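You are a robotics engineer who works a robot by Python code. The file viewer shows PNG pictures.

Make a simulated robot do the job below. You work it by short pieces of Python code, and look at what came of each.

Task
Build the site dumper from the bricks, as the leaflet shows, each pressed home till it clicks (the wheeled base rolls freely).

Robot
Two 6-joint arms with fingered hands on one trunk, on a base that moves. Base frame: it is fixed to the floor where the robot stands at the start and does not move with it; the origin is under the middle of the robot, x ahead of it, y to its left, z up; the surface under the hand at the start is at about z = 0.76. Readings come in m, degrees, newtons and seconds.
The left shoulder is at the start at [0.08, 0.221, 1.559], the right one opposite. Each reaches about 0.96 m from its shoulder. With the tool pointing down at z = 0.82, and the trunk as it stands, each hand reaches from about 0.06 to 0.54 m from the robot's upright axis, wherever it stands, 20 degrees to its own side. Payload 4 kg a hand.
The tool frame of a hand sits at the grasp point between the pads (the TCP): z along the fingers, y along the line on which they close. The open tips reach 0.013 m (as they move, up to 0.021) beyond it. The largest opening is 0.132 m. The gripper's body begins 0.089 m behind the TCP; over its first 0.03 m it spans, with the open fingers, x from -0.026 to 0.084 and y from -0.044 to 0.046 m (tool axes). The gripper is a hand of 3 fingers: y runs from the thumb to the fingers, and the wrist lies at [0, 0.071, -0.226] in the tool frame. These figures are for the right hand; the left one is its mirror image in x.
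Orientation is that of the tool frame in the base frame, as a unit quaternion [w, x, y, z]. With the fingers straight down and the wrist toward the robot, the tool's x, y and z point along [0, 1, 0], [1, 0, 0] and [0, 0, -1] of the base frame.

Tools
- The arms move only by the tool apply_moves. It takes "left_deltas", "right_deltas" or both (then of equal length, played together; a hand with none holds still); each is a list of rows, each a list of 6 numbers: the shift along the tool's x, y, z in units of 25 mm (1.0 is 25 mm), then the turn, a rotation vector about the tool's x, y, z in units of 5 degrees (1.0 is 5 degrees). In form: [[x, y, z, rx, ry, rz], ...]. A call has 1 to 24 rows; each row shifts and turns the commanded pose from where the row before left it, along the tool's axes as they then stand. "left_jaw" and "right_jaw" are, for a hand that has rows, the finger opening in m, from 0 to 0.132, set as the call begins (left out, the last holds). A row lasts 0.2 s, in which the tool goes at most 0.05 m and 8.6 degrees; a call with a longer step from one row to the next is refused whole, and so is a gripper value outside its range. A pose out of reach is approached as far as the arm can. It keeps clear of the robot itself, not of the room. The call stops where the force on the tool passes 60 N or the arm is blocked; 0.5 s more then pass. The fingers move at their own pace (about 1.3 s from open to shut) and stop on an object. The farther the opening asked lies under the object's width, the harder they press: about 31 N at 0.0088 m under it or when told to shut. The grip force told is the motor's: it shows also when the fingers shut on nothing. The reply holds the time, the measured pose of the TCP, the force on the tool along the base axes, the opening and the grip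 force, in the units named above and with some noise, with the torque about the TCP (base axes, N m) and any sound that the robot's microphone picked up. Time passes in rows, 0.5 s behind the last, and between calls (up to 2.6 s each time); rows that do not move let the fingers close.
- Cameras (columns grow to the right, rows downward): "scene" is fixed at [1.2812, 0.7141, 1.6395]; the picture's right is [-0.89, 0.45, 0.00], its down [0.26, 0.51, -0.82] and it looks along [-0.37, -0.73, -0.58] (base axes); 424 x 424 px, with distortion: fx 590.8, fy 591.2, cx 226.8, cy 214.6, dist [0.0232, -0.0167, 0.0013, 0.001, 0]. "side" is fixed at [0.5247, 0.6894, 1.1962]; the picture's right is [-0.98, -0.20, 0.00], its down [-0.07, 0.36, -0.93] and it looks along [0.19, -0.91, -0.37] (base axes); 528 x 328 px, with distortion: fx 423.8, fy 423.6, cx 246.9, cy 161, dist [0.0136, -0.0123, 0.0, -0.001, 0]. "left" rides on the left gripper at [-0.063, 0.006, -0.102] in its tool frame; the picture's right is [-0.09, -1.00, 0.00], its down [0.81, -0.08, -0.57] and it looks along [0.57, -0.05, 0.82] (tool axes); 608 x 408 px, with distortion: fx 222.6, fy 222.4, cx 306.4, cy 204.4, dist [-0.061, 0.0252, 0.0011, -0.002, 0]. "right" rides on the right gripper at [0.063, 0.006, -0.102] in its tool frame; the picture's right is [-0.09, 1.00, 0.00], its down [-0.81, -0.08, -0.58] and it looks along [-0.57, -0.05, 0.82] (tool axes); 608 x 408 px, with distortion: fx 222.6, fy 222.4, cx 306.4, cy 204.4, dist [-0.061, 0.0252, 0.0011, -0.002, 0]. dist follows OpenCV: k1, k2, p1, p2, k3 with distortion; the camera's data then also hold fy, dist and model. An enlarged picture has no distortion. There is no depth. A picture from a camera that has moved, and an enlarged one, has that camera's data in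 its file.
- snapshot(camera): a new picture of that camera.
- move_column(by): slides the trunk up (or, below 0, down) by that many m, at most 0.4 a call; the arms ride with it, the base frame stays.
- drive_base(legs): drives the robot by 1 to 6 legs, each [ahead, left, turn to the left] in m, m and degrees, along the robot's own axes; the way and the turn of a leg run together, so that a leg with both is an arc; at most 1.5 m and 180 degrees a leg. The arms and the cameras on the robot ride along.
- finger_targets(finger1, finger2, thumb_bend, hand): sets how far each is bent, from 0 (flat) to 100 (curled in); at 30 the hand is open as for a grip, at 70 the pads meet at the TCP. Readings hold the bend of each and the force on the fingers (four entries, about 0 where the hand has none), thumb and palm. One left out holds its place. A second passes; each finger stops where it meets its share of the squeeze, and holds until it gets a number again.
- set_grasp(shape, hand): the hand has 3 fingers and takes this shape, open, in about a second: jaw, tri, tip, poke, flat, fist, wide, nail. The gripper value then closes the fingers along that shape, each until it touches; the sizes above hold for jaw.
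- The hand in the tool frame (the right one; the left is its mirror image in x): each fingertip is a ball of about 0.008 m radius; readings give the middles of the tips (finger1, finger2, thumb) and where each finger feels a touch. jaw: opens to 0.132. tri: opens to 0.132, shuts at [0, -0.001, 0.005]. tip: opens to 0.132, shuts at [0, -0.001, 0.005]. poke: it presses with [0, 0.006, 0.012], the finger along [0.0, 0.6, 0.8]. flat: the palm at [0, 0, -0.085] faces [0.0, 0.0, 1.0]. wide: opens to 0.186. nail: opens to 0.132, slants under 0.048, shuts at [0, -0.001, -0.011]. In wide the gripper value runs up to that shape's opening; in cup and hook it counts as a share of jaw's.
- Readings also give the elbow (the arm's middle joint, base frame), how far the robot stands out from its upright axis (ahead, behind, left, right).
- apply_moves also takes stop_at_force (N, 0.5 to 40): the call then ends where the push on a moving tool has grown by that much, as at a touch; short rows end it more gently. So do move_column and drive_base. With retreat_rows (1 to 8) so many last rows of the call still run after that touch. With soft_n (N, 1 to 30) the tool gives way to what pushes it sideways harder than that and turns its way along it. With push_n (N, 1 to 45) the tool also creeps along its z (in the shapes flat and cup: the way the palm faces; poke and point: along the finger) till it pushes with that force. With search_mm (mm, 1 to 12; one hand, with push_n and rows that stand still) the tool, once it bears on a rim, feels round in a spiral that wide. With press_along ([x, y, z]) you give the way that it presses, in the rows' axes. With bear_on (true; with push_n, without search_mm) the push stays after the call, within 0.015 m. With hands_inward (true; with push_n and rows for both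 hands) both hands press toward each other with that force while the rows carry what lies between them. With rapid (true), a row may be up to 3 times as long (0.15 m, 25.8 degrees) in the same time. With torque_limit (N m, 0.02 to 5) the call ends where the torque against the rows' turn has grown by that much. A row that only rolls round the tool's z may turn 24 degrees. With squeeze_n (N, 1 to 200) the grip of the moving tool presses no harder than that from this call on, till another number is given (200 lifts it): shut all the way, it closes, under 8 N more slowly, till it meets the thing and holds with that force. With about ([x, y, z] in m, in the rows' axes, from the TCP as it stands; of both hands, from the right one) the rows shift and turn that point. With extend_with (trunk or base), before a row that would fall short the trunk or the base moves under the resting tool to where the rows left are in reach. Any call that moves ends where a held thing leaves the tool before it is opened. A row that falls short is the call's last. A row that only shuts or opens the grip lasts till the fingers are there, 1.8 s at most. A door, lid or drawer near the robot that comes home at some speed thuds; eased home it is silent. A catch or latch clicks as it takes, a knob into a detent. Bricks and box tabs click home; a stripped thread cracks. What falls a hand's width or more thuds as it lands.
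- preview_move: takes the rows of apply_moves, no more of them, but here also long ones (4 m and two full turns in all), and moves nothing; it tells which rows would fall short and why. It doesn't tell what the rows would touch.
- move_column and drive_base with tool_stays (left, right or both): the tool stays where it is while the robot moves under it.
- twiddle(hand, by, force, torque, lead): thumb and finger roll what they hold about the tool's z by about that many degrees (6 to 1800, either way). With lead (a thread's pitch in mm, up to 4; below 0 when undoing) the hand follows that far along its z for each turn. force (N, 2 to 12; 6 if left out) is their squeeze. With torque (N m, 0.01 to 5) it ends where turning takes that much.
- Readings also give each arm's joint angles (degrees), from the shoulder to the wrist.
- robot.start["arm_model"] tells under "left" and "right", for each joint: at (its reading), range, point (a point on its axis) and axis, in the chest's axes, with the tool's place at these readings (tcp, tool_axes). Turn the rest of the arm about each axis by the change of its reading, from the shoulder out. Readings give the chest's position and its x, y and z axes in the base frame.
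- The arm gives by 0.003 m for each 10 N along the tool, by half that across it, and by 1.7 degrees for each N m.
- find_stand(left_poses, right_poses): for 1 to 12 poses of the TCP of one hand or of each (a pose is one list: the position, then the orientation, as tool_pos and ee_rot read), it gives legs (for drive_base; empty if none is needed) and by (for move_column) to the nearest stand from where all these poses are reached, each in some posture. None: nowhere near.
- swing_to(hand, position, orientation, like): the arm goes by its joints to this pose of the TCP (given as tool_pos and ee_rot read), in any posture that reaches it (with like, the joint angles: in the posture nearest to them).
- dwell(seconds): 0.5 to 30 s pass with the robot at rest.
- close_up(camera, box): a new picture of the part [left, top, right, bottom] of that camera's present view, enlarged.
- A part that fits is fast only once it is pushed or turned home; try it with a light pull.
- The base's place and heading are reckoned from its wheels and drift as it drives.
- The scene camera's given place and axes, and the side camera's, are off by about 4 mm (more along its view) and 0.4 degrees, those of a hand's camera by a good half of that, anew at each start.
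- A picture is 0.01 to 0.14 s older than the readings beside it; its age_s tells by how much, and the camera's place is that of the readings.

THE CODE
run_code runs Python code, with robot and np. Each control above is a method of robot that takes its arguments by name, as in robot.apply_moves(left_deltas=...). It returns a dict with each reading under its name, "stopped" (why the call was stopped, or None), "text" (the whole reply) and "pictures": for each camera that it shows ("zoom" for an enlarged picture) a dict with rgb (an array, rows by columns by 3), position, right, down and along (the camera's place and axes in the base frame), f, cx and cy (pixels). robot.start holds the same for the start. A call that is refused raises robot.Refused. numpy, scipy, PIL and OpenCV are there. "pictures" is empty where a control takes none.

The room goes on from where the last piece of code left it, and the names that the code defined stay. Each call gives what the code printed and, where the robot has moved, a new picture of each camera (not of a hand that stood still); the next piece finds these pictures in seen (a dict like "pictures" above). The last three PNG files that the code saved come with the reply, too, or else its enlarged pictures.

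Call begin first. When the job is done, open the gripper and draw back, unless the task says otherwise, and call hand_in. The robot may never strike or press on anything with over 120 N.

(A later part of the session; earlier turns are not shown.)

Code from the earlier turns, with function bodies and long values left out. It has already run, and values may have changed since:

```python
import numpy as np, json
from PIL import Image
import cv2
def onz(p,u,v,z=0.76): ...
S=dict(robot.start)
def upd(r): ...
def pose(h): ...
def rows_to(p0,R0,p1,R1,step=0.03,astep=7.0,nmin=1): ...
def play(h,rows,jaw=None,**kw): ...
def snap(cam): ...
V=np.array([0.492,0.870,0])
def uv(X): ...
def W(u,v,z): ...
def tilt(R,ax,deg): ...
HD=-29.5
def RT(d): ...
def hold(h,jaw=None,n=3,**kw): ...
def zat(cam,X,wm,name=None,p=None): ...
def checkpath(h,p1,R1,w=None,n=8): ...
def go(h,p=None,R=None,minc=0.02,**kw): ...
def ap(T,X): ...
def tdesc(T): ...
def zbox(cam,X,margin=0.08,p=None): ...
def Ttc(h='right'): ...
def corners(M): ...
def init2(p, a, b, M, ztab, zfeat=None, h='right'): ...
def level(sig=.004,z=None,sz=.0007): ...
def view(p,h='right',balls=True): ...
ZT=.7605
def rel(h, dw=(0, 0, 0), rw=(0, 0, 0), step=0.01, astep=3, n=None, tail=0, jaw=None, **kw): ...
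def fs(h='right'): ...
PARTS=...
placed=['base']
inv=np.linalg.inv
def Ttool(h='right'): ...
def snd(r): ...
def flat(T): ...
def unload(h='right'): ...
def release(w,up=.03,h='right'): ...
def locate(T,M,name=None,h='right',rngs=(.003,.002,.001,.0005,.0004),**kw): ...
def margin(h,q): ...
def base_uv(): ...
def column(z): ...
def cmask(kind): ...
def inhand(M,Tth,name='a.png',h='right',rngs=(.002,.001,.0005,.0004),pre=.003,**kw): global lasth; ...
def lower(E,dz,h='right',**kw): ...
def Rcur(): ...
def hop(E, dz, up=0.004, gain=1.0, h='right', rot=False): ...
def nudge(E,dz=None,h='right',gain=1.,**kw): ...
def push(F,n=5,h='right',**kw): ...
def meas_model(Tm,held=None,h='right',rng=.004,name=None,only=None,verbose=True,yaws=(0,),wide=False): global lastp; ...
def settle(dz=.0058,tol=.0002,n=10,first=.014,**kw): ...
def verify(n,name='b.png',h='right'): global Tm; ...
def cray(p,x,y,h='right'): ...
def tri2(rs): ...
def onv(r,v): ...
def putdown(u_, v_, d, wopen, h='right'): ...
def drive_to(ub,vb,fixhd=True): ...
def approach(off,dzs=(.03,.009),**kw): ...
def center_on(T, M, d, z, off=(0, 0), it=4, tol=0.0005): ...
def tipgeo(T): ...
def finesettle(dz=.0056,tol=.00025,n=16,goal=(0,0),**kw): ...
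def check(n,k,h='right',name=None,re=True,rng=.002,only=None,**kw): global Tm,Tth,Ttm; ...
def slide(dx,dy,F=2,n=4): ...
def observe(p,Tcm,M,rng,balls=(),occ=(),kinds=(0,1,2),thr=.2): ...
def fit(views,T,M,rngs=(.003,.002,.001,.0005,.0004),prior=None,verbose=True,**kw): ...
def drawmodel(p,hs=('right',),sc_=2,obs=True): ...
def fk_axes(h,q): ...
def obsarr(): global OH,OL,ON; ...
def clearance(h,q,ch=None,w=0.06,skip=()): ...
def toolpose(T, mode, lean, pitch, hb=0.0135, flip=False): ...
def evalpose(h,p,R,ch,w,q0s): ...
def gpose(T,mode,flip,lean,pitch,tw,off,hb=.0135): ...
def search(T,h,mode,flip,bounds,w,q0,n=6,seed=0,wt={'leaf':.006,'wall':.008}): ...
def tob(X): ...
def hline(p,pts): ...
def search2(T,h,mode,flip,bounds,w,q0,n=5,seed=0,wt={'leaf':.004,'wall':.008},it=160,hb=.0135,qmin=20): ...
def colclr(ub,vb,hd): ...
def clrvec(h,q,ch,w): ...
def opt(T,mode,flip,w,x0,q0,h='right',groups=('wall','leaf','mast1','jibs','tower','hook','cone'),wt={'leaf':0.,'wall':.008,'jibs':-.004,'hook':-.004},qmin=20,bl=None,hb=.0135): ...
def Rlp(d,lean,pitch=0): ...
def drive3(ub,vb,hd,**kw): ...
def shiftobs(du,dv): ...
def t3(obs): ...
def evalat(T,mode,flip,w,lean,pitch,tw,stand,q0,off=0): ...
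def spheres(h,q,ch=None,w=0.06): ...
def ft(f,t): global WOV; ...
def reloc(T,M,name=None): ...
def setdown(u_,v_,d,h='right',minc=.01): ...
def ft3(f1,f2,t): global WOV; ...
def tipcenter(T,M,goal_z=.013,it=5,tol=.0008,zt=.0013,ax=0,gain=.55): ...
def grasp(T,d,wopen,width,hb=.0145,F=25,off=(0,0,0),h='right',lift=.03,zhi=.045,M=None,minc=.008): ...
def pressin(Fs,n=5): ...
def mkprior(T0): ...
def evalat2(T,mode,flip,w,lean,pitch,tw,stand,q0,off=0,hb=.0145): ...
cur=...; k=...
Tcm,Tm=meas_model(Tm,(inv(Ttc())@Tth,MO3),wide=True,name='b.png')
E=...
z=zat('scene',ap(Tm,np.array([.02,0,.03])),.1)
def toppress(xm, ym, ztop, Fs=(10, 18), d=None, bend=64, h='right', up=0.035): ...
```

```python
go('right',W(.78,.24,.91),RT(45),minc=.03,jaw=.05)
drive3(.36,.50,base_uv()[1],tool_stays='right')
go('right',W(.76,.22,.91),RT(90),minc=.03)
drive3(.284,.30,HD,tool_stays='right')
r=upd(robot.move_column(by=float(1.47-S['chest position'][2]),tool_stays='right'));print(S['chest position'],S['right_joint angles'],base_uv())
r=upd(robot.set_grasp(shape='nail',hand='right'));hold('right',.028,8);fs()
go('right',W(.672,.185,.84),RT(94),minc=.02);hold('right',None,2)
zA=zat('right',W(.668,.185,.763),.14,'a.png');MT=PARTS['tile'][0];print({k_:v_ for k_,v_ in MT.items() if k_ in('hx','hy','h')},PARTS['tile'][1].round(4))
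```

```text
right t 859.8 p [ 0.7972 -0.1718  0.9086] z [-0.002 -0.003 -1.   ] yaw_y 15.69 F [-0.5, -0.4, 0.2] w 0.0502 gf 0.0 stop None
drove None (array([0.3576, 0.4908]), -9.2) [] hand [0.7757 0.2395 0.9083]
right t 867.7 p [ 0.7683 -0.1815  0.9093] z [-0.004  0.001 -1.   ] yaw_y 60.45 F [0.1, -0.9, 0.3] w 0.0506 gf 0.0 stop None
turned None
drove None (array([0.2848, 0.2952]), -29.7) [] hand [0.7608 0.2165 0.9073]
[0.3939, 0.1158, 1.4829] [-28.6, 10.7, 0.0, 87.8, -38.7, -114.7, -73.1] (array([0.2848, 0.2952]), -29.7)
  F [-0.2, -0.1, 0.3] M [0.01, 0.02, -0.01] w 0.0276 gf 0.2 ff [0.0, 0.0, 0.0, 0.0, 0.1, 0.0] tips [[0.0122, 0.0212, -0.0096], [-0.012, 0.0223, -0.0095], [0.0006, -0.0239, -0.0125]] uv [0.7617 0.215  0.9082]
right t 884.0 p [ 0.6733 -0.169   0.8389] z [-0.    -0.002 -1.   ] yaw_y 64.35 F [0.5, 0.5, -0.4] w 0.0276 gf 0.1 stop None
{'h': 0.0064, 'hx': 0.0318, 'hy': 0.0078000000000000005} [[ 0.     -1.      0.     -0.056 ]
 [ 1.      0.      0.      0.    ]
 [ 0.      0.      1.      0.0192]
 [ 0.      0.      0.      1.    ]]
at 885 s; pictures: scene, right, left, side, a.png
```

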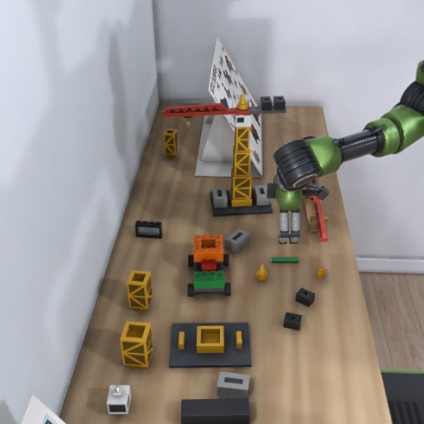

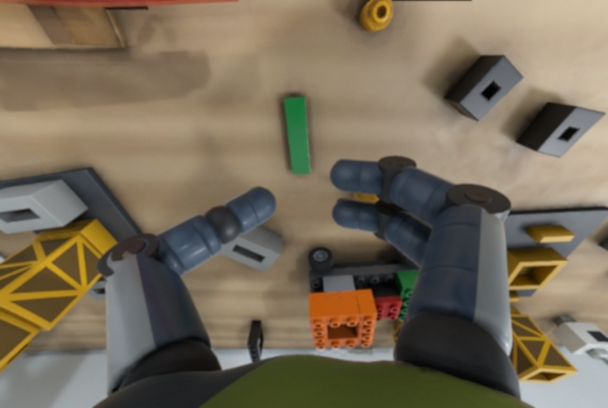

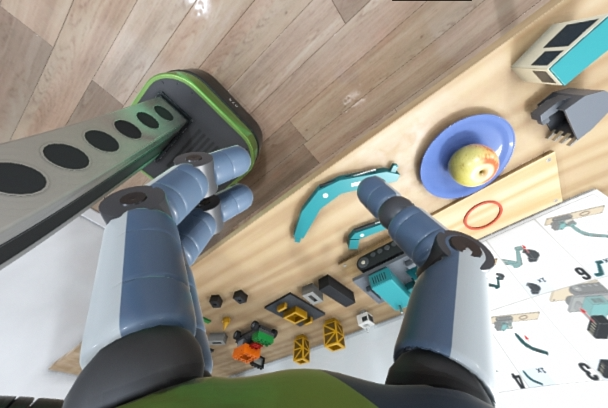

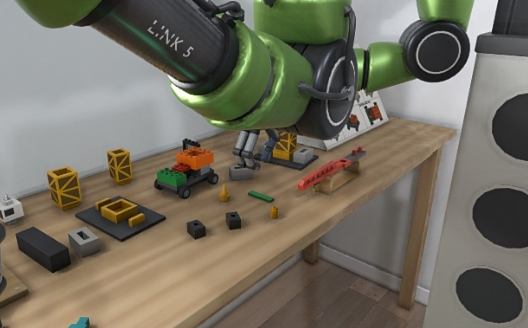

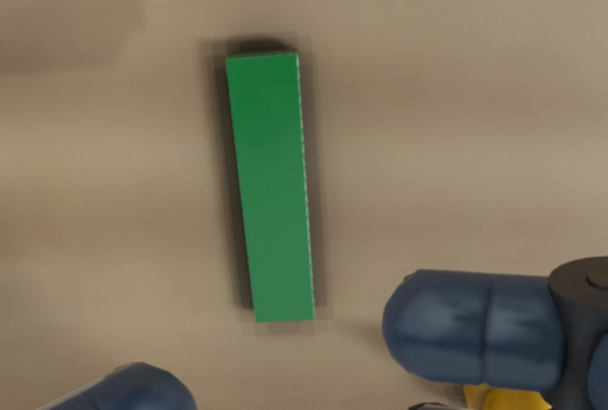

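```python
Tt_=init2(zA,(262,55.5),(285,321),MT,ZT,zfeat=.0064);Tt_=locate(Tt_,MT,'a.png');dg=tdesc(Tt_)[1]%180+90
if dg>200: dg-=180
print(dg, 'cone',uv(onz(seen['right'],365,198,ZT+.01)))
go('right',np.r_[Tt_[:2,3],ZT+.03],RT(dg),minc=.012,step=.01);hold('right',None,2)
Tt_,Ttt=center_on(Tt_,MT,dg,.022,off=(0,-.0008),it=5)
Tt_=locate(Tt_,MT,'b.png',rngs=(.002,.001,.0005));fs()
z=zat('side',Tt_[:3,3]+[0,0,.01],.1);Image.fromarray(z['rgb']).resize((1056,656),Image.LANCZOS).save('c.png')
```

```text
fit: edges [95] studs [0] inl 1.0 grow -0.18
located [0.6662 0.1797 0.7597] 2.2 [-0. -0.  1.]
92.2 cone [0.7188 0.2368 0.7705]
right t 886.1 p [ 0.6699 -0.1712  0.7921] z [ 0.  0. -1.] yaw_y 62.82 F [-0.2, 0.0, -0.4] w 0.0276 gf 0.2 stop None
 part in tool mm [ 0.7 -0.4 32.6] 2.26
 part in tool mm [ 0.3 -0.4 21.3] 2.31
 part in tool mm [-1.  -0.9 21.9] 2.22
 part in tool mm [-0.4 -0.4 22.4] 2.27
 part in tool mm [ 0.5 -0.9 22. ] 2.23
 fit: edges [150] studs [0] inl 0.99 grow 0.04
located [0.667  0.1805 0.7593] 2.26 [ 0.001 -0.     1.   ]
  F [-0.9, -0.4, 0.6] M [-0.01, -0.01, 0.01] w 0.0276 gf 0.2 ff [0.1, 0.1, 0.0, 0.0, 0.0, 0.0] tips [[0.0122, 0.0212, -0.0096], [-0.012, 0.0223, -0.0095], [0.0006, -0.0239, -0.0125]] uv [0.6679 0.1807 0.7802]
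at 890 s; pictures: scene, right, side, a.png, b.png, c.png
```

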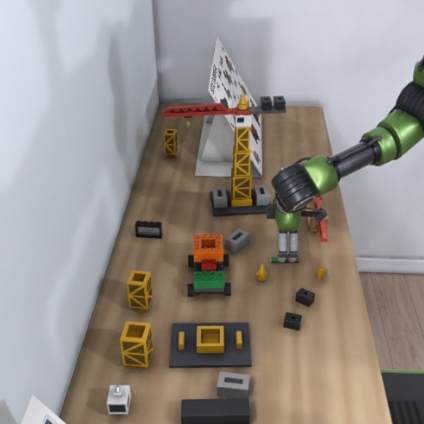

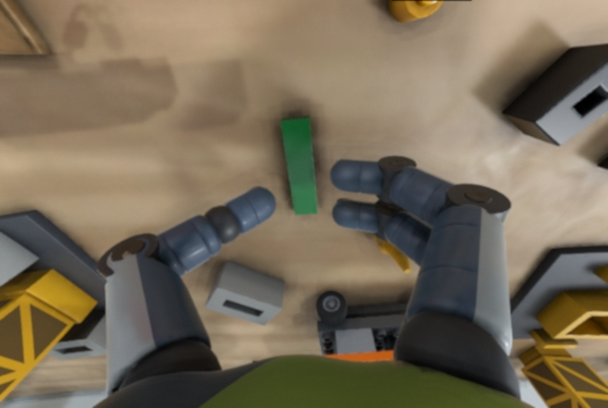

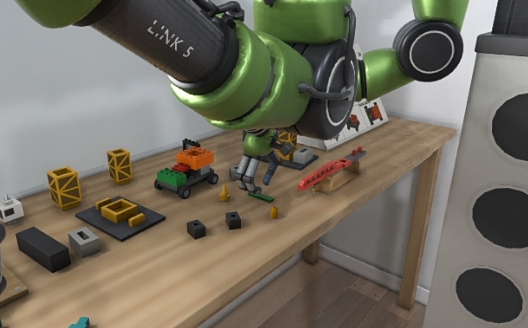

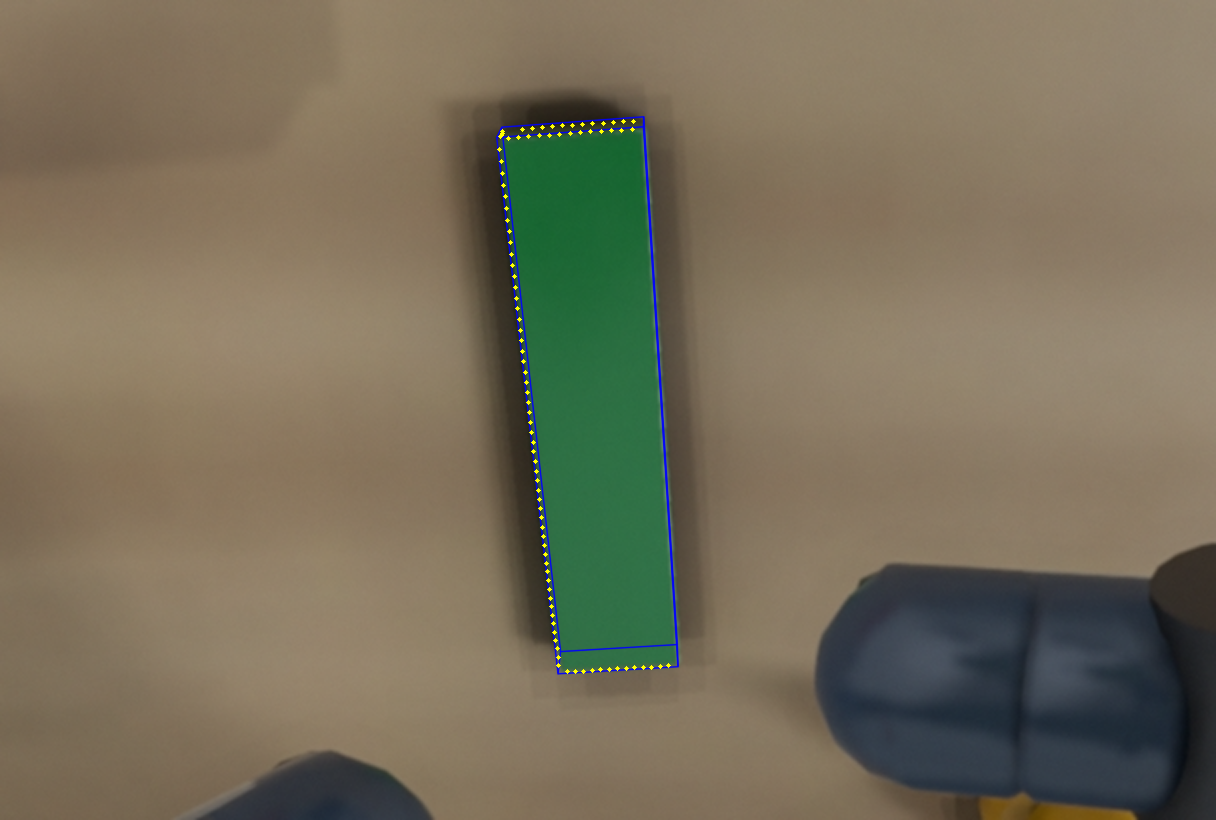

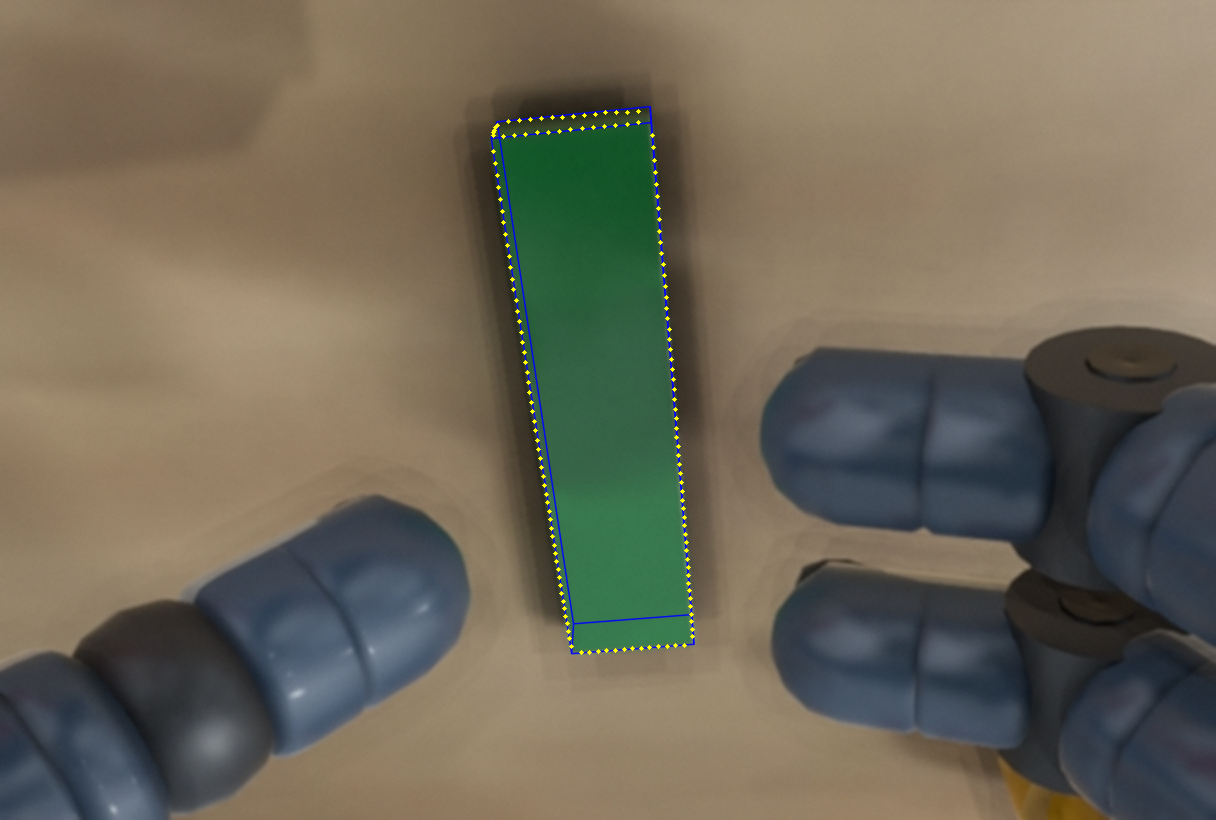

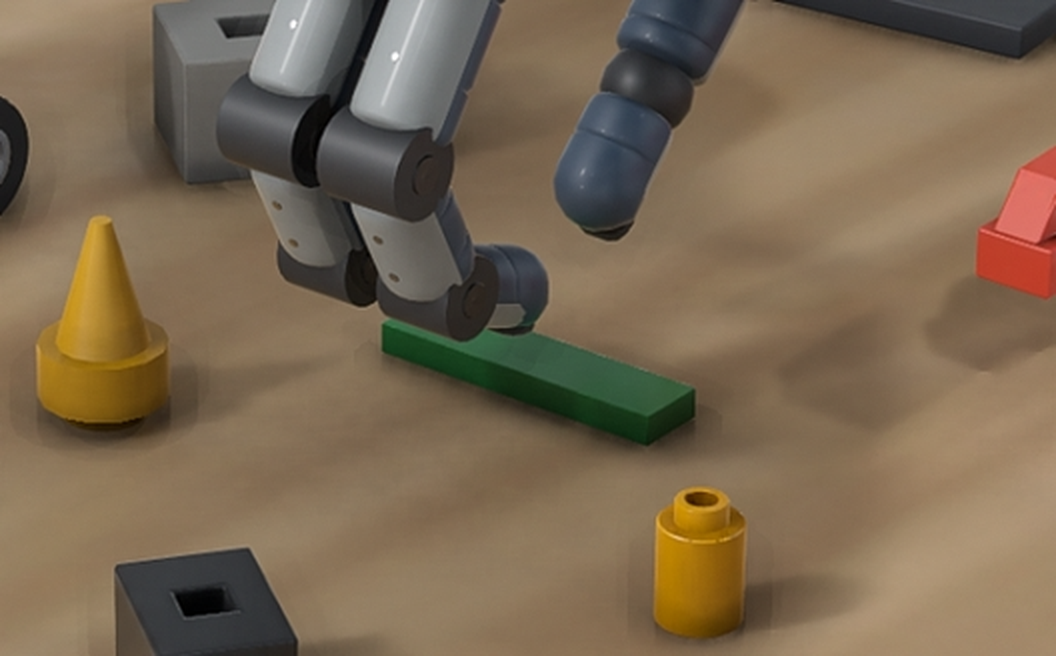

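```python
r=rel('right',[0,0,-.026],step=.003,stop_at_force=2,tail=1);fs()
Tt_=locate(Tt_,MT,None,rngs=(.002,.001,.0005));Tth=inv(Ttool())@Tt_;print((Tth[:3,3]*1e3).round(1))
push(3,3)
r=hold('right',0.,8,squeeze_n=5,push_n=3);fs();print(snd(r))
z=zat('side',Tt_[:3,3]+[0,0,.01],.1);Image.fromarray(z['rgb']).resize((1056,656),Image.LANCZOS).save('b.png')
r=rel('right',[0,0,.024],step=.008,tail=2);fs();print(snd(r))
z=zat('side',Tt_[:3,3]+[0,0,.02],.1);Image.fromarray(z['rgb']).resize((1056,656),Image.LANCZOS).save('c.png')
Tth=inhand(MT,Tth,'a.png',rngs=(.003,.002,.001,.0005,.0004));tipgeo(Tth)
```

```text
STOPPED stopped in row 10 (right hand): the force on the tool changed by as much as was asked; the commanded pose now lies on the row's line, as far along as the tool got
  F [-0.3, 0.0, -0.3] M [-0.01, -0.01, 0.02] w 0.0277 gf 0.1 ff [0.0, 0.1, 0.1, 0.0, 0.0, 0.0] tips [[0.0122, 0.0212, -0.0096], [-0.012, 0.0223, -0.0095], [0.0006, -0.0239, -0.0125]] uv [0.667  0.1807 0.7595]
 fit: edges [150] studs [0] inl 1.0 grow 0.05
located [0.6654 0.1799 0.7605] 2.23 [-0.  0.  1.]
[ 1.6 -0.8 -1. ]
push 3 z 0.7591 F [-0.5, -0.7, 3.8] w 0.028 []
  F [0.1, 1.3, 2.7] M [-0.04, 0.04, -0.02] w 0.0112 gf 4.9 ff [2.1, 2.0, 0.1, 0.1, 4.0, 0.0] tips [[0.0116, 0.0121, -0.0115], [-0.0118, 0.0122, -0.0111], [0.0, -0.0154, -0.0132]] uv [0.6672 0.1807 0.759 ]
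[]
STOPPED stopped in row 4 (right hand): the held thing left the tool; the commanded pose is now the measured one
  F [-0.2, -0.9, 0.1] M [-0.01, 0.02, 0.03] w 0.0001 gf 3.9 ff [0.0, 0.0, 0.0, 0.0, 0.0, 0.0] tips [[0.0125, 0.0047, -0.0122], [-0.0121, 0.0062, -0.0112], [-0.0002, -0.0087, -0.0117]] uv [0.6661 0.1816 0.7674]
['stopped in row 4 (right hand): the held thing left the tool; the commanded pose is now the measured one']
 fit: edges [98] studs [0] inl 0.98 grow 0.02
in hand mm [-1.5  -2.5   8.71] z axis [ 0.017 -0.034 -0.999] x axis [-1.     0.015 -0.017]
 tips in part frame [[-13.5, 8.1, 20.9], [11.1, 9.2, 19.4], [-1.0, -5.5, 20.6]]
at 897 s; pictures: scene, right, side, b.png, c.png, a.png
```

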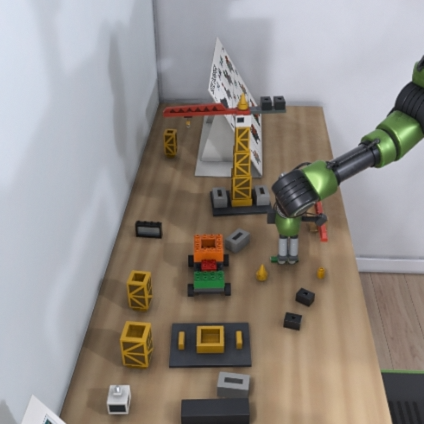

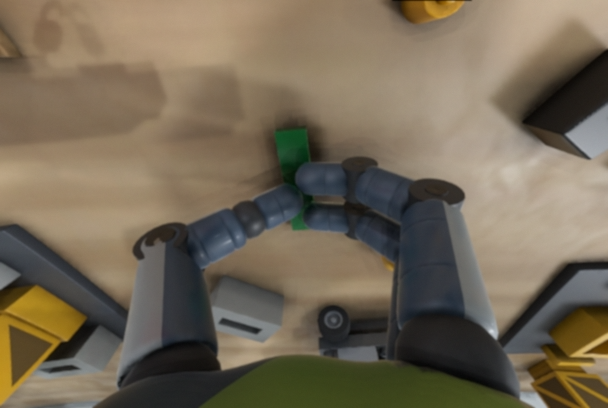

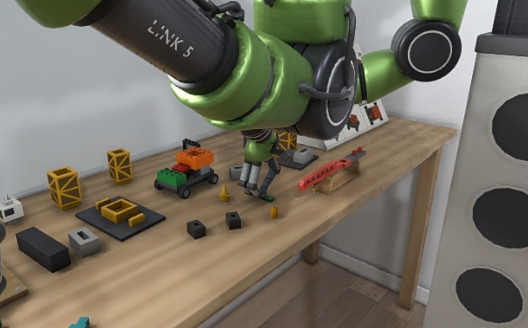

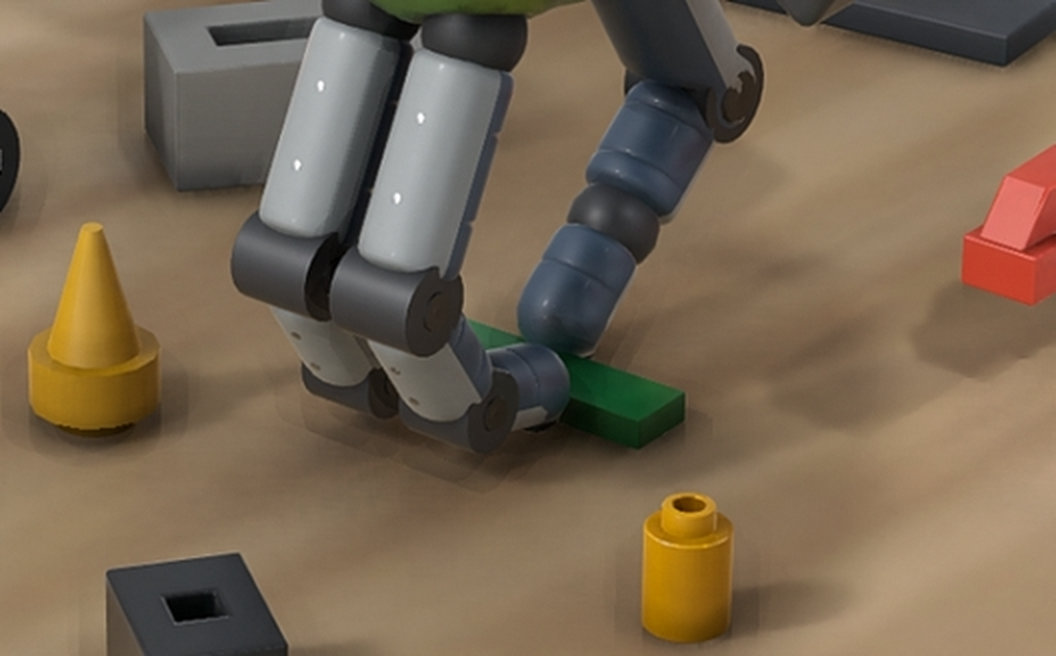

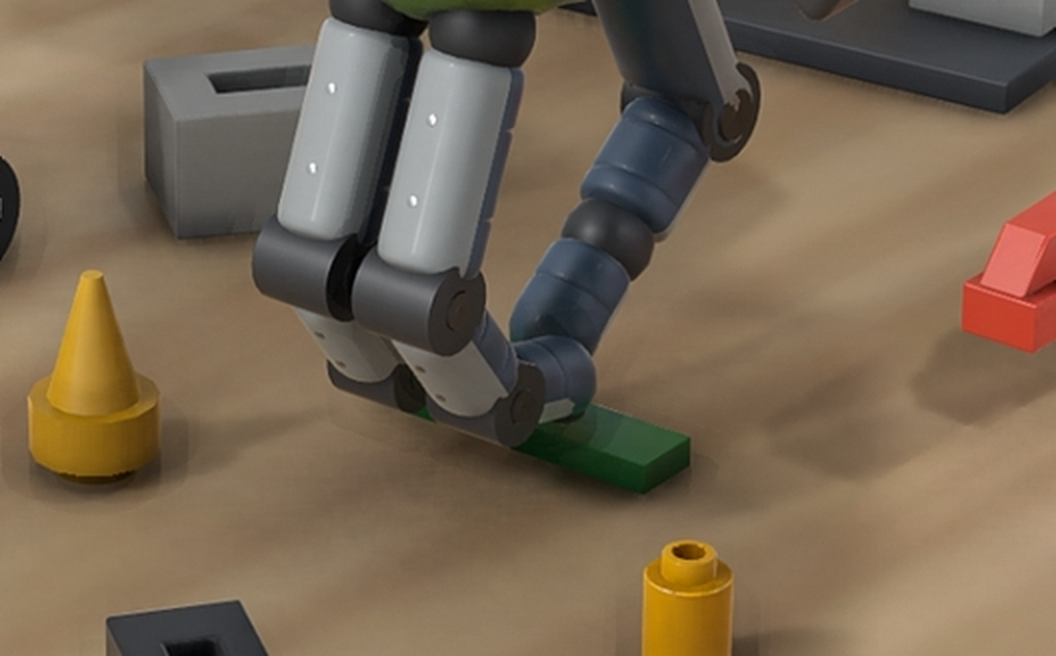

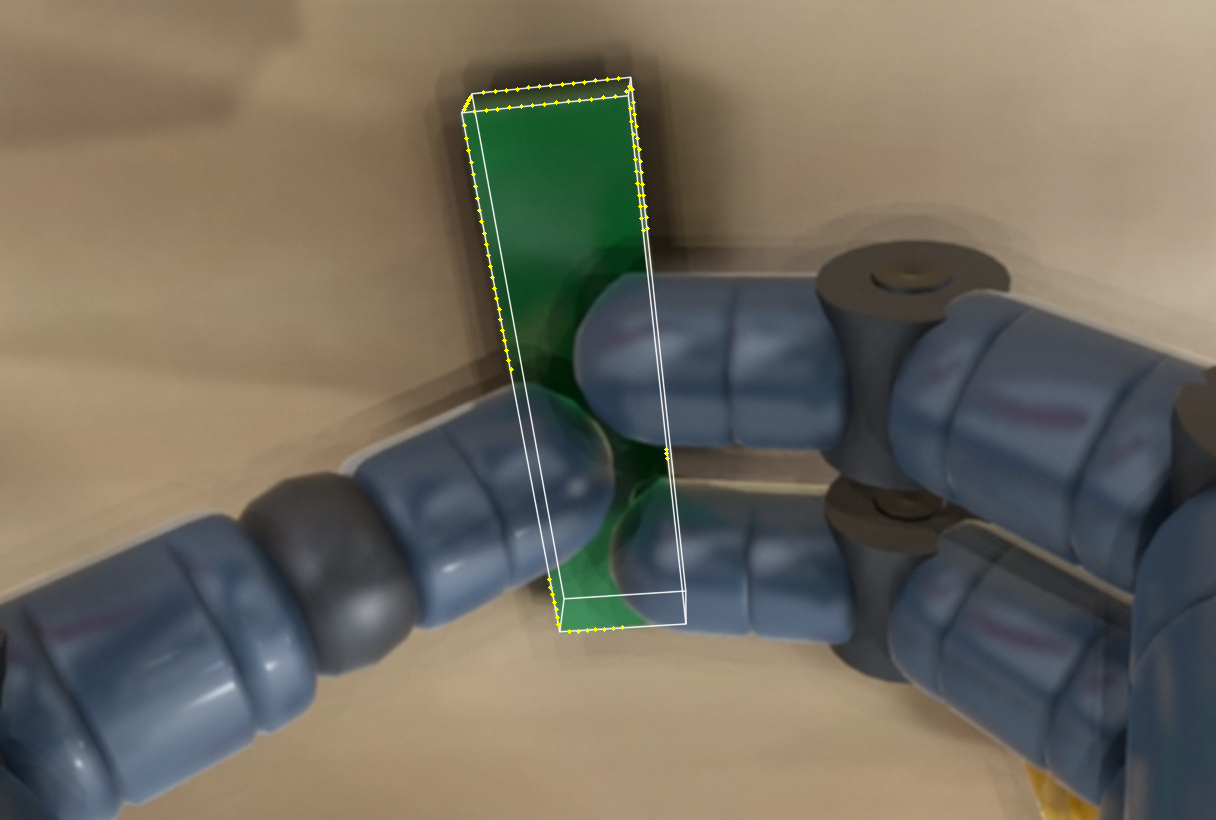

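```python
hold('right',.028,5);rel('right',[0,0,.05],step=.01)
ps=snap('side');X=W(.66,.19,.88);dv=uv(X-ps['position']);az=np.degrees(np.arctan2(dv[1],dv[0]));el=np.degrees(np.arctan2(dv[2],np.hypot(dv[0],dv[1])));print(az,el)
Rv=RT(az+180);ax=Rv[:,1];Rv=tilt(Rv,ax,0)
Rv=RT(az+90+180-90+90-90)  # tool y across the line of sight
dd=(az+90)%180;dd=dd+90 if False else dd
print(dd)
go('right',X,RT(95),minc=.02)
print(checkpath('right',X,RT(dd)),checkpath('right',X,RT(185)))
```

```text
-50.94962766523788 -20.180023444307995
39.05037233476212
right t 902.1 p [ 0.6704 -0.1605  0.8803] z [ 0.002  0.002 -1.   ] yaw_y 65.51 F [0.8, -0.3, 1.0] w 0.0274 gf 0.2 stop None
((0.027, 'jib2', 'dip'), 0.06297014969764021, array([ -22.7895,   -8.946 ,    0.    ,  101.5133,  -11.7831, -115.    ,  -21.3479])) ((0.048, 'jib2', 'dip'), 1.954098714282701e-08, array([ -25.5633,  -19.826 ,    0.    ,  113.9732,  -15.3345,  -56.9729, -155.4929]))
at 902 s; pictures: scene, right, side
```

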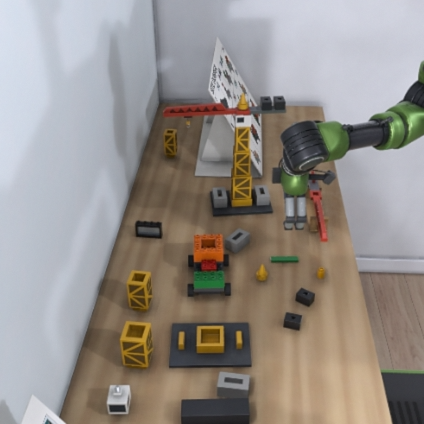

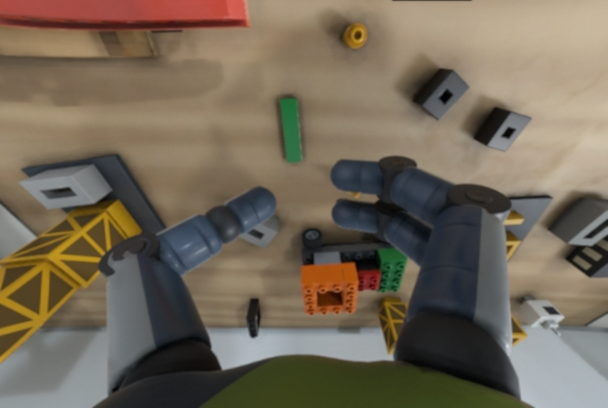

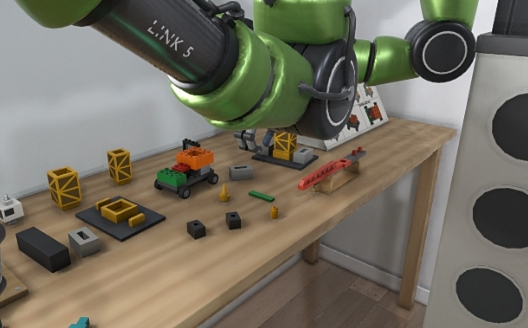

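```python
X=W(.76,.36,.97);Rv=Rlp(180,0,-36);print(uv(Rv[:,0]),checkpath('right',X,Rv))
go('right',W(.72,.25,.92),RT(140),minc=.03);go('right',X,Rv,minc=.03)
ims=[]
for shp,w in(('nail',.032),('nail',.012),('jaw',.014),('tip',.014)):
    if shp!=S['right_shape']: upd(robot.set_grasp(shape=shp,hand='right'))
    hold('right',w,9,squeeze_n=200)
    z=zat('scene',pose('right')[0]-.012*pose('right')[1][:,2],.1);im=cv2.resize(np.asarray(z['rgb']).astype('uint8'),None,fx=2,fy=2,interpolation=cv2.INTER_CUBIC)[200:650]
    cv2.putText(im,f'{shp} {w}',(10,30),0,1,(255,0,0),2);ims.append(im);print(shp,w,S['right_fingertips'],S['right_bend'],'mm/px',np.dot(X-z['position'],z['along'])/z['f']/2*1e3)
Image.fromarray(np.vstack(ims[:2])).save('a.png');Image.fromarray(np.vstack(ims[2:])).save('b.png')
```

```text
[-0.0002 -0.8086 -0.5878] ((0.088, 'jib2', 'tip'), 2.282945197907311e-09, array([ -24.9838,   -2.7559,    0.    ,  106.5142,   10.1625,  -52.9535, -143.8895]))
right t 904.5 p [ 0.7498 -0.1376  0.9192] z [ 0.003 -0.004 -1.   ] yaw_y 110.51 F [0.5, 0.0, 0.7] w 0.0274 gf 0.0 stop None
right t 906.7 p [ 0.8371 -0.0584  0.9695] z [ 0.285  0.518 -0.806] yaw_y 150.65 F [0.2, -0.8, 0.2] w 0.0274 gf 0.0 stop None
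nail 0.032 [[0.0125, 0.0241, -0.0098], [-0.0121, 0.0233, -0.0099], [-0.0002, -0.0255, -0.0127]] [65.0, 65.0, 48.0] mm/px 0.15784142100342785
nail 0.012 [[0.0119, 0.0143, -0.0105], [-0.0121, 0.0136, -0.0104], [-0.0003, -0.0148, -0.012]] [72.0, 71.0, 52.0] mm/px 0.15784142100342785
jaw 0.014 [[0.0122, 0.0151, 0.0053], [-0.0118, 0.0156, 0.0044], [0.0001, -0.0152, 0.0043]] [66.0, 66.0, 66.0] mm/px 0.15784142100342785
tip 0.014 [[0.012, 0.0148, 0.005], [-0.012, 0.0151, 0.005], [0.0, -0.0161, 0.0041]] [66.0, 66.0, 65.0] mm/px 0.15784142100342785
at 921 s; pictures: scene, right, side, a.png, b.png
```

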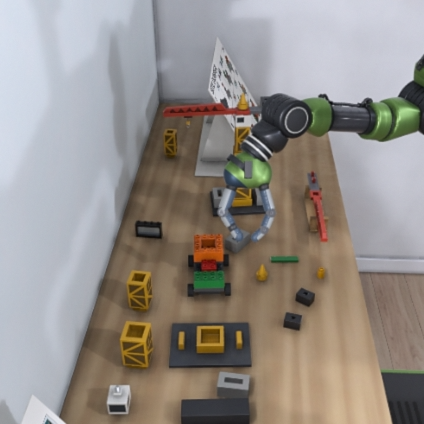

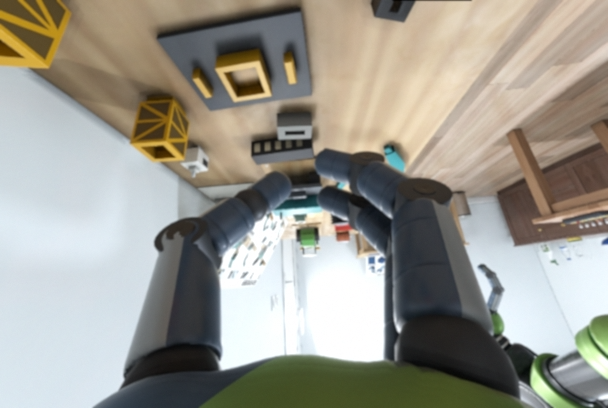

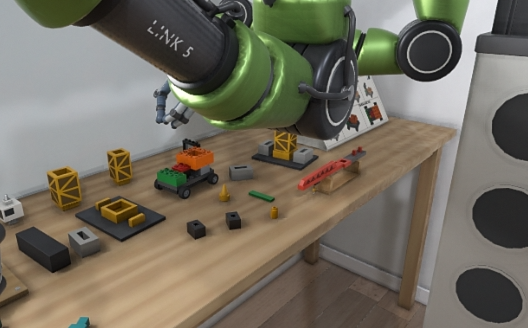

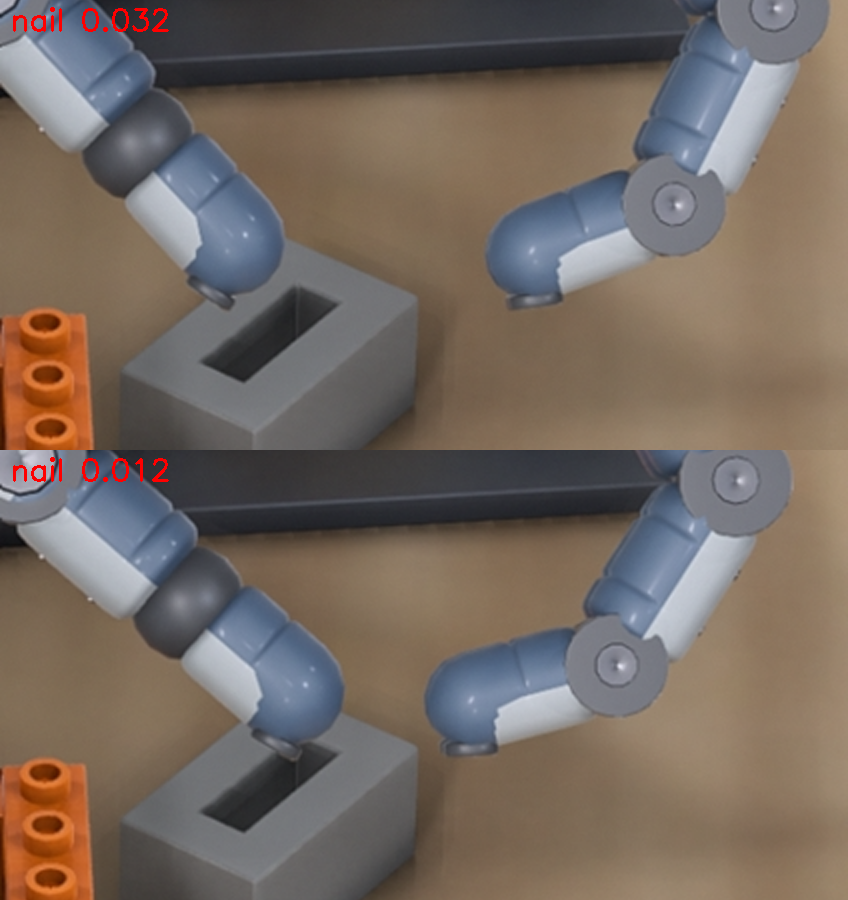

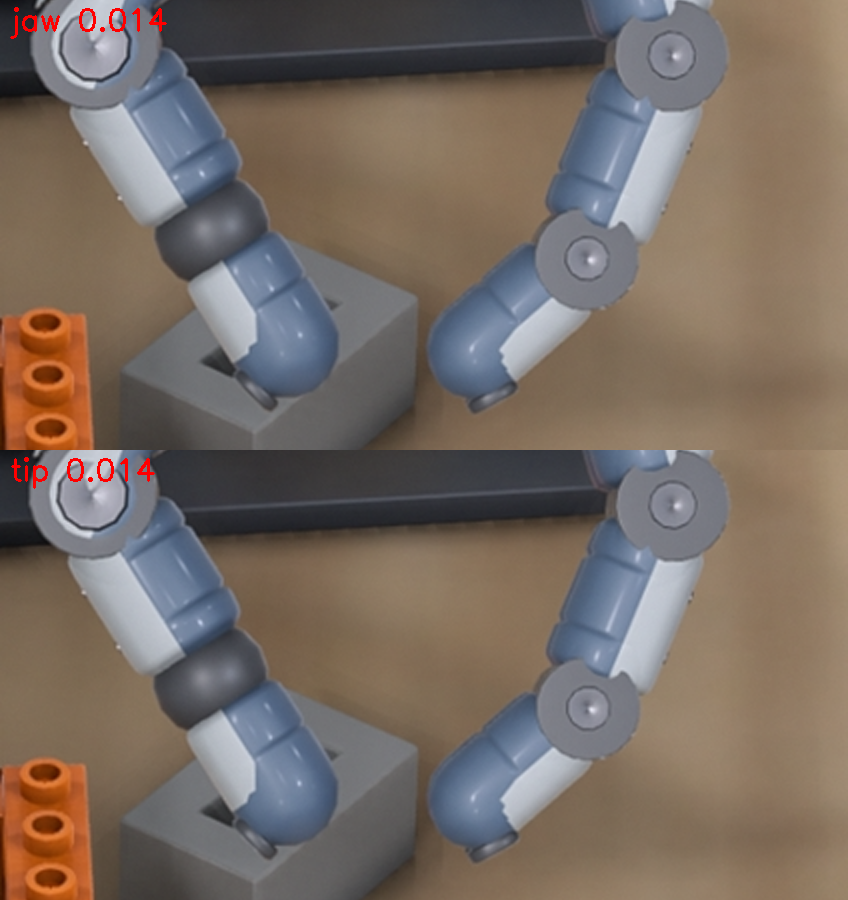

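```python
upd(robot.set_grasp(shape='nail',hand='right'));hold('right',.028,8)
go('right',W(.72,.24,.90),RT(130),minc=.03)
go('right',W(.668,.181,.83),RT(92),minc=.02);hold('right',None,2)
Tt_=locate(Tt_,MT,None);dg=tdesc(Tt_)[1]%180+90
if dg>200: dg-=180
Rg=Rlp(dg,0,3);print(uv(Rg[:,2]))
go('right',np.r_[Tt_[:2,3],ZT+.02]+.002*V,Rg,minc=.012,step=.01);hold('right',None,2)
def servo(T,M,goal,tol=(.001,.001,.0004),it=10):
    # goal: wanted TCP position in the (levelled) part frame
    for i in range(it):
        p=zbox('right',ap(T,corners(M)),.15);vw=view(p);T,_=fit([vw],T,M,prior=level(.002,ZT,.001),rngs=(.002,.001,.0005),verbose=False)
        c=inv(Ttc()@vw[1]@T)[:3,3];e=np.array(goal)-c;print(' tcp in part mm',(c*1e3).round(2))
        if (np.abs(e)<tol).all(): return T,True
        g_=1. if np.linalg.norm(e)>.003 else .55
        rel('right',T[:3,:3]@e*g_,step=.005,tail=2)
    return T,False
sy=np.sign(Tt_[:3,1]@V)
Tt_,ok=servo(Tt_,MT,(0,sy*.0015,.007),tol=(.001,.001,.0015))
Tt_,ok=servo(Tt_,MT,(0,sy*.0015,.0022),tol=(.0012,.0012,.00035));print(ok);fs()
```

```text
right t 928.3 p [ 0.7434 -0.1461  0.9015] z [ 0.001 -0.006 -1.   ] yaw_y 100.33 F [0.1, -0.5, 0.1] w 0.0283 gf 0.0 stop None
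right t 930.1 p [ 0.6706 -0.169   0.8293] z [-0.002  0.    -1.   ] yaw_y 62.57 F [0.2, 0.0, -0.1] w 0.0283 gf 0.0 stop None
 fit: edges [96] studs [0] inl 1.0 grow -0.12
located [0.6669 0.1788 0.7599] 2.9 [-0.  0.  1.]
[ 0.     -0.0523 -0.9986]
right t 932.0 p [ 0.6689 -0.1729  0.7809] z [-0.02  -0.041 -0.999] yaw_y 63.4 F [-0.5, 0.4, -0.1] w 0.0283 gf 0.0 stop None
 tcp in part mm [ 0.64  0.31 20.09]
 tcp in part mm [0.29 1.37 7.13]
 tcp in part mm [0.26 1.37 7.19]
 tcp in part mm [0.04 2.2  1.31]
 tcp in part mm [0.21 2.22 1.33]
 tcp in part mm [0.   1.73 1.89]
True
  F [-0.7, 0.6, 0.1] M [-0.03, -0.01, -0.03] w 0.0283 gf 0.2 ff [0.2, 0.0, 0.0, 0.0, 0.1, 0.0] tips [[0.0122, 0.0218, -0.0113], [-0.0125, 0.0214, -0.0119], [-0.0003, -0.0218, -0.0112]] uv [0.6664 0.1799 0.7611]
at 936 s; pictures: scene, right, side, 1714_zoom.png, 1717_zoom.png, 1720_zoom.png
```

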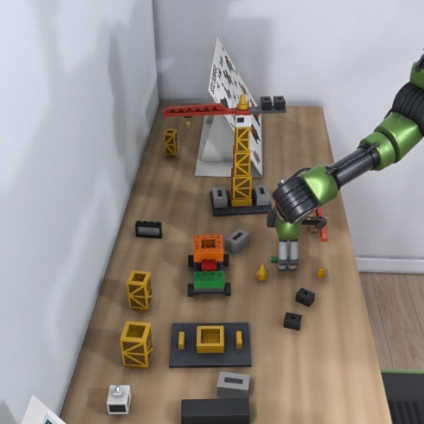

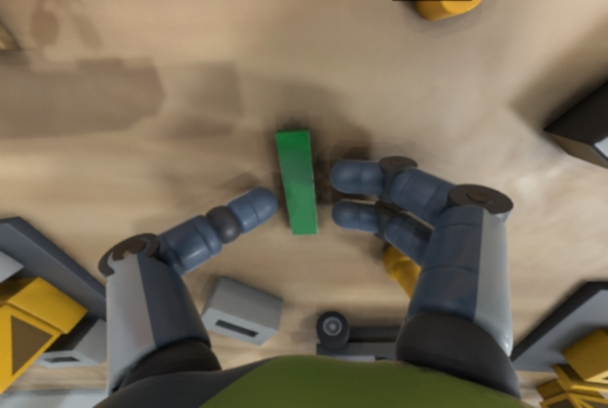

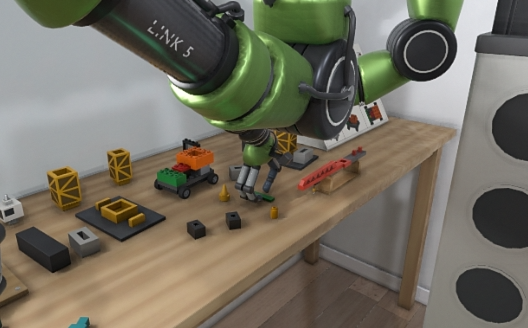

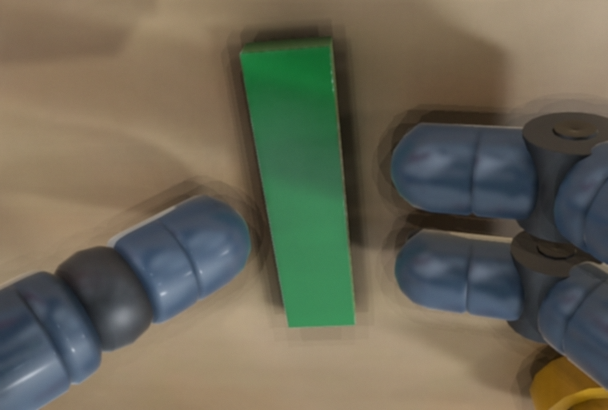

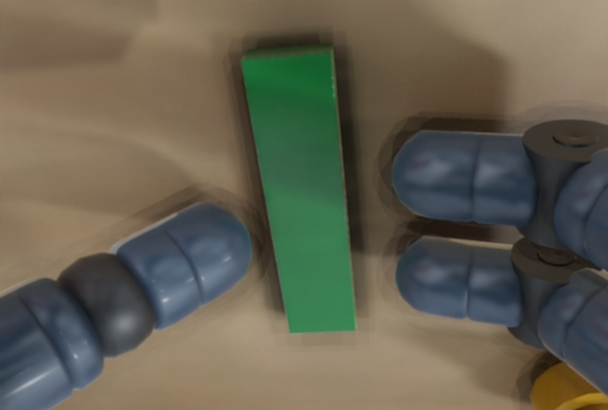

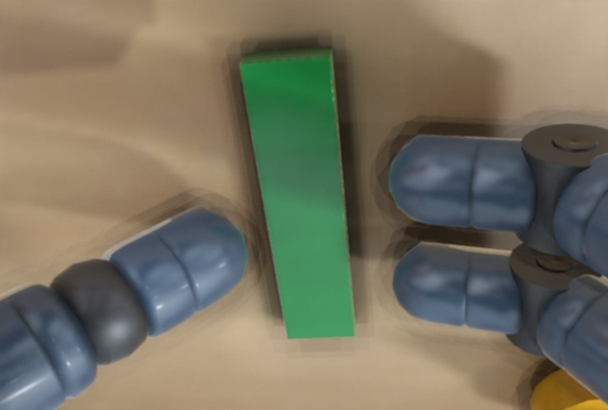

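```python
Tth=inv(Ttool())@Tt_
r=hold('right',0.,8,squeeze_n=5);fs();print(snd(r))
z=zat('side',Tt_[:3,3]+[0,0,.01],.1);Image.fromarray(z['rgb']).resize((1056,656),Image.LANCZOS).save('b.png')
Tth=inhand(MT,Tth,'a.png',rngs=(.003,.002,.001,.0005,.0004));tipgeo(Tth)
```

```text
F [0.8, -0.3, 0.8] M [0.02, 0.02, -0.03] w 0.0051 gf 4.9 ff [3.3, 3.2, 0.1, 0.0, 6.8, 0.0] tips [[0.0121, 0.0097, -0.0102], [-0.0117, 0.01, -0.0098], [-0.0005, -0.0131, -0.0118]] uv [0.6664 0.18   0.7614]
[]
 fit: edges [118] studs [0] inl 1.0 grow -0.04
in hand mm [-0.46 -2.25  3.1 ] z axis [ 0.009 -0.052 -0.999] x axis [-1.     0.    -0.009]
 tips in part frame [[-12.4, 12.6, 12.8], [11.4, 12.9, 12.1], [0.2, -10.1, 15.4]]
at 939 s; pictures: scene, right, side, b.png, a.png
```

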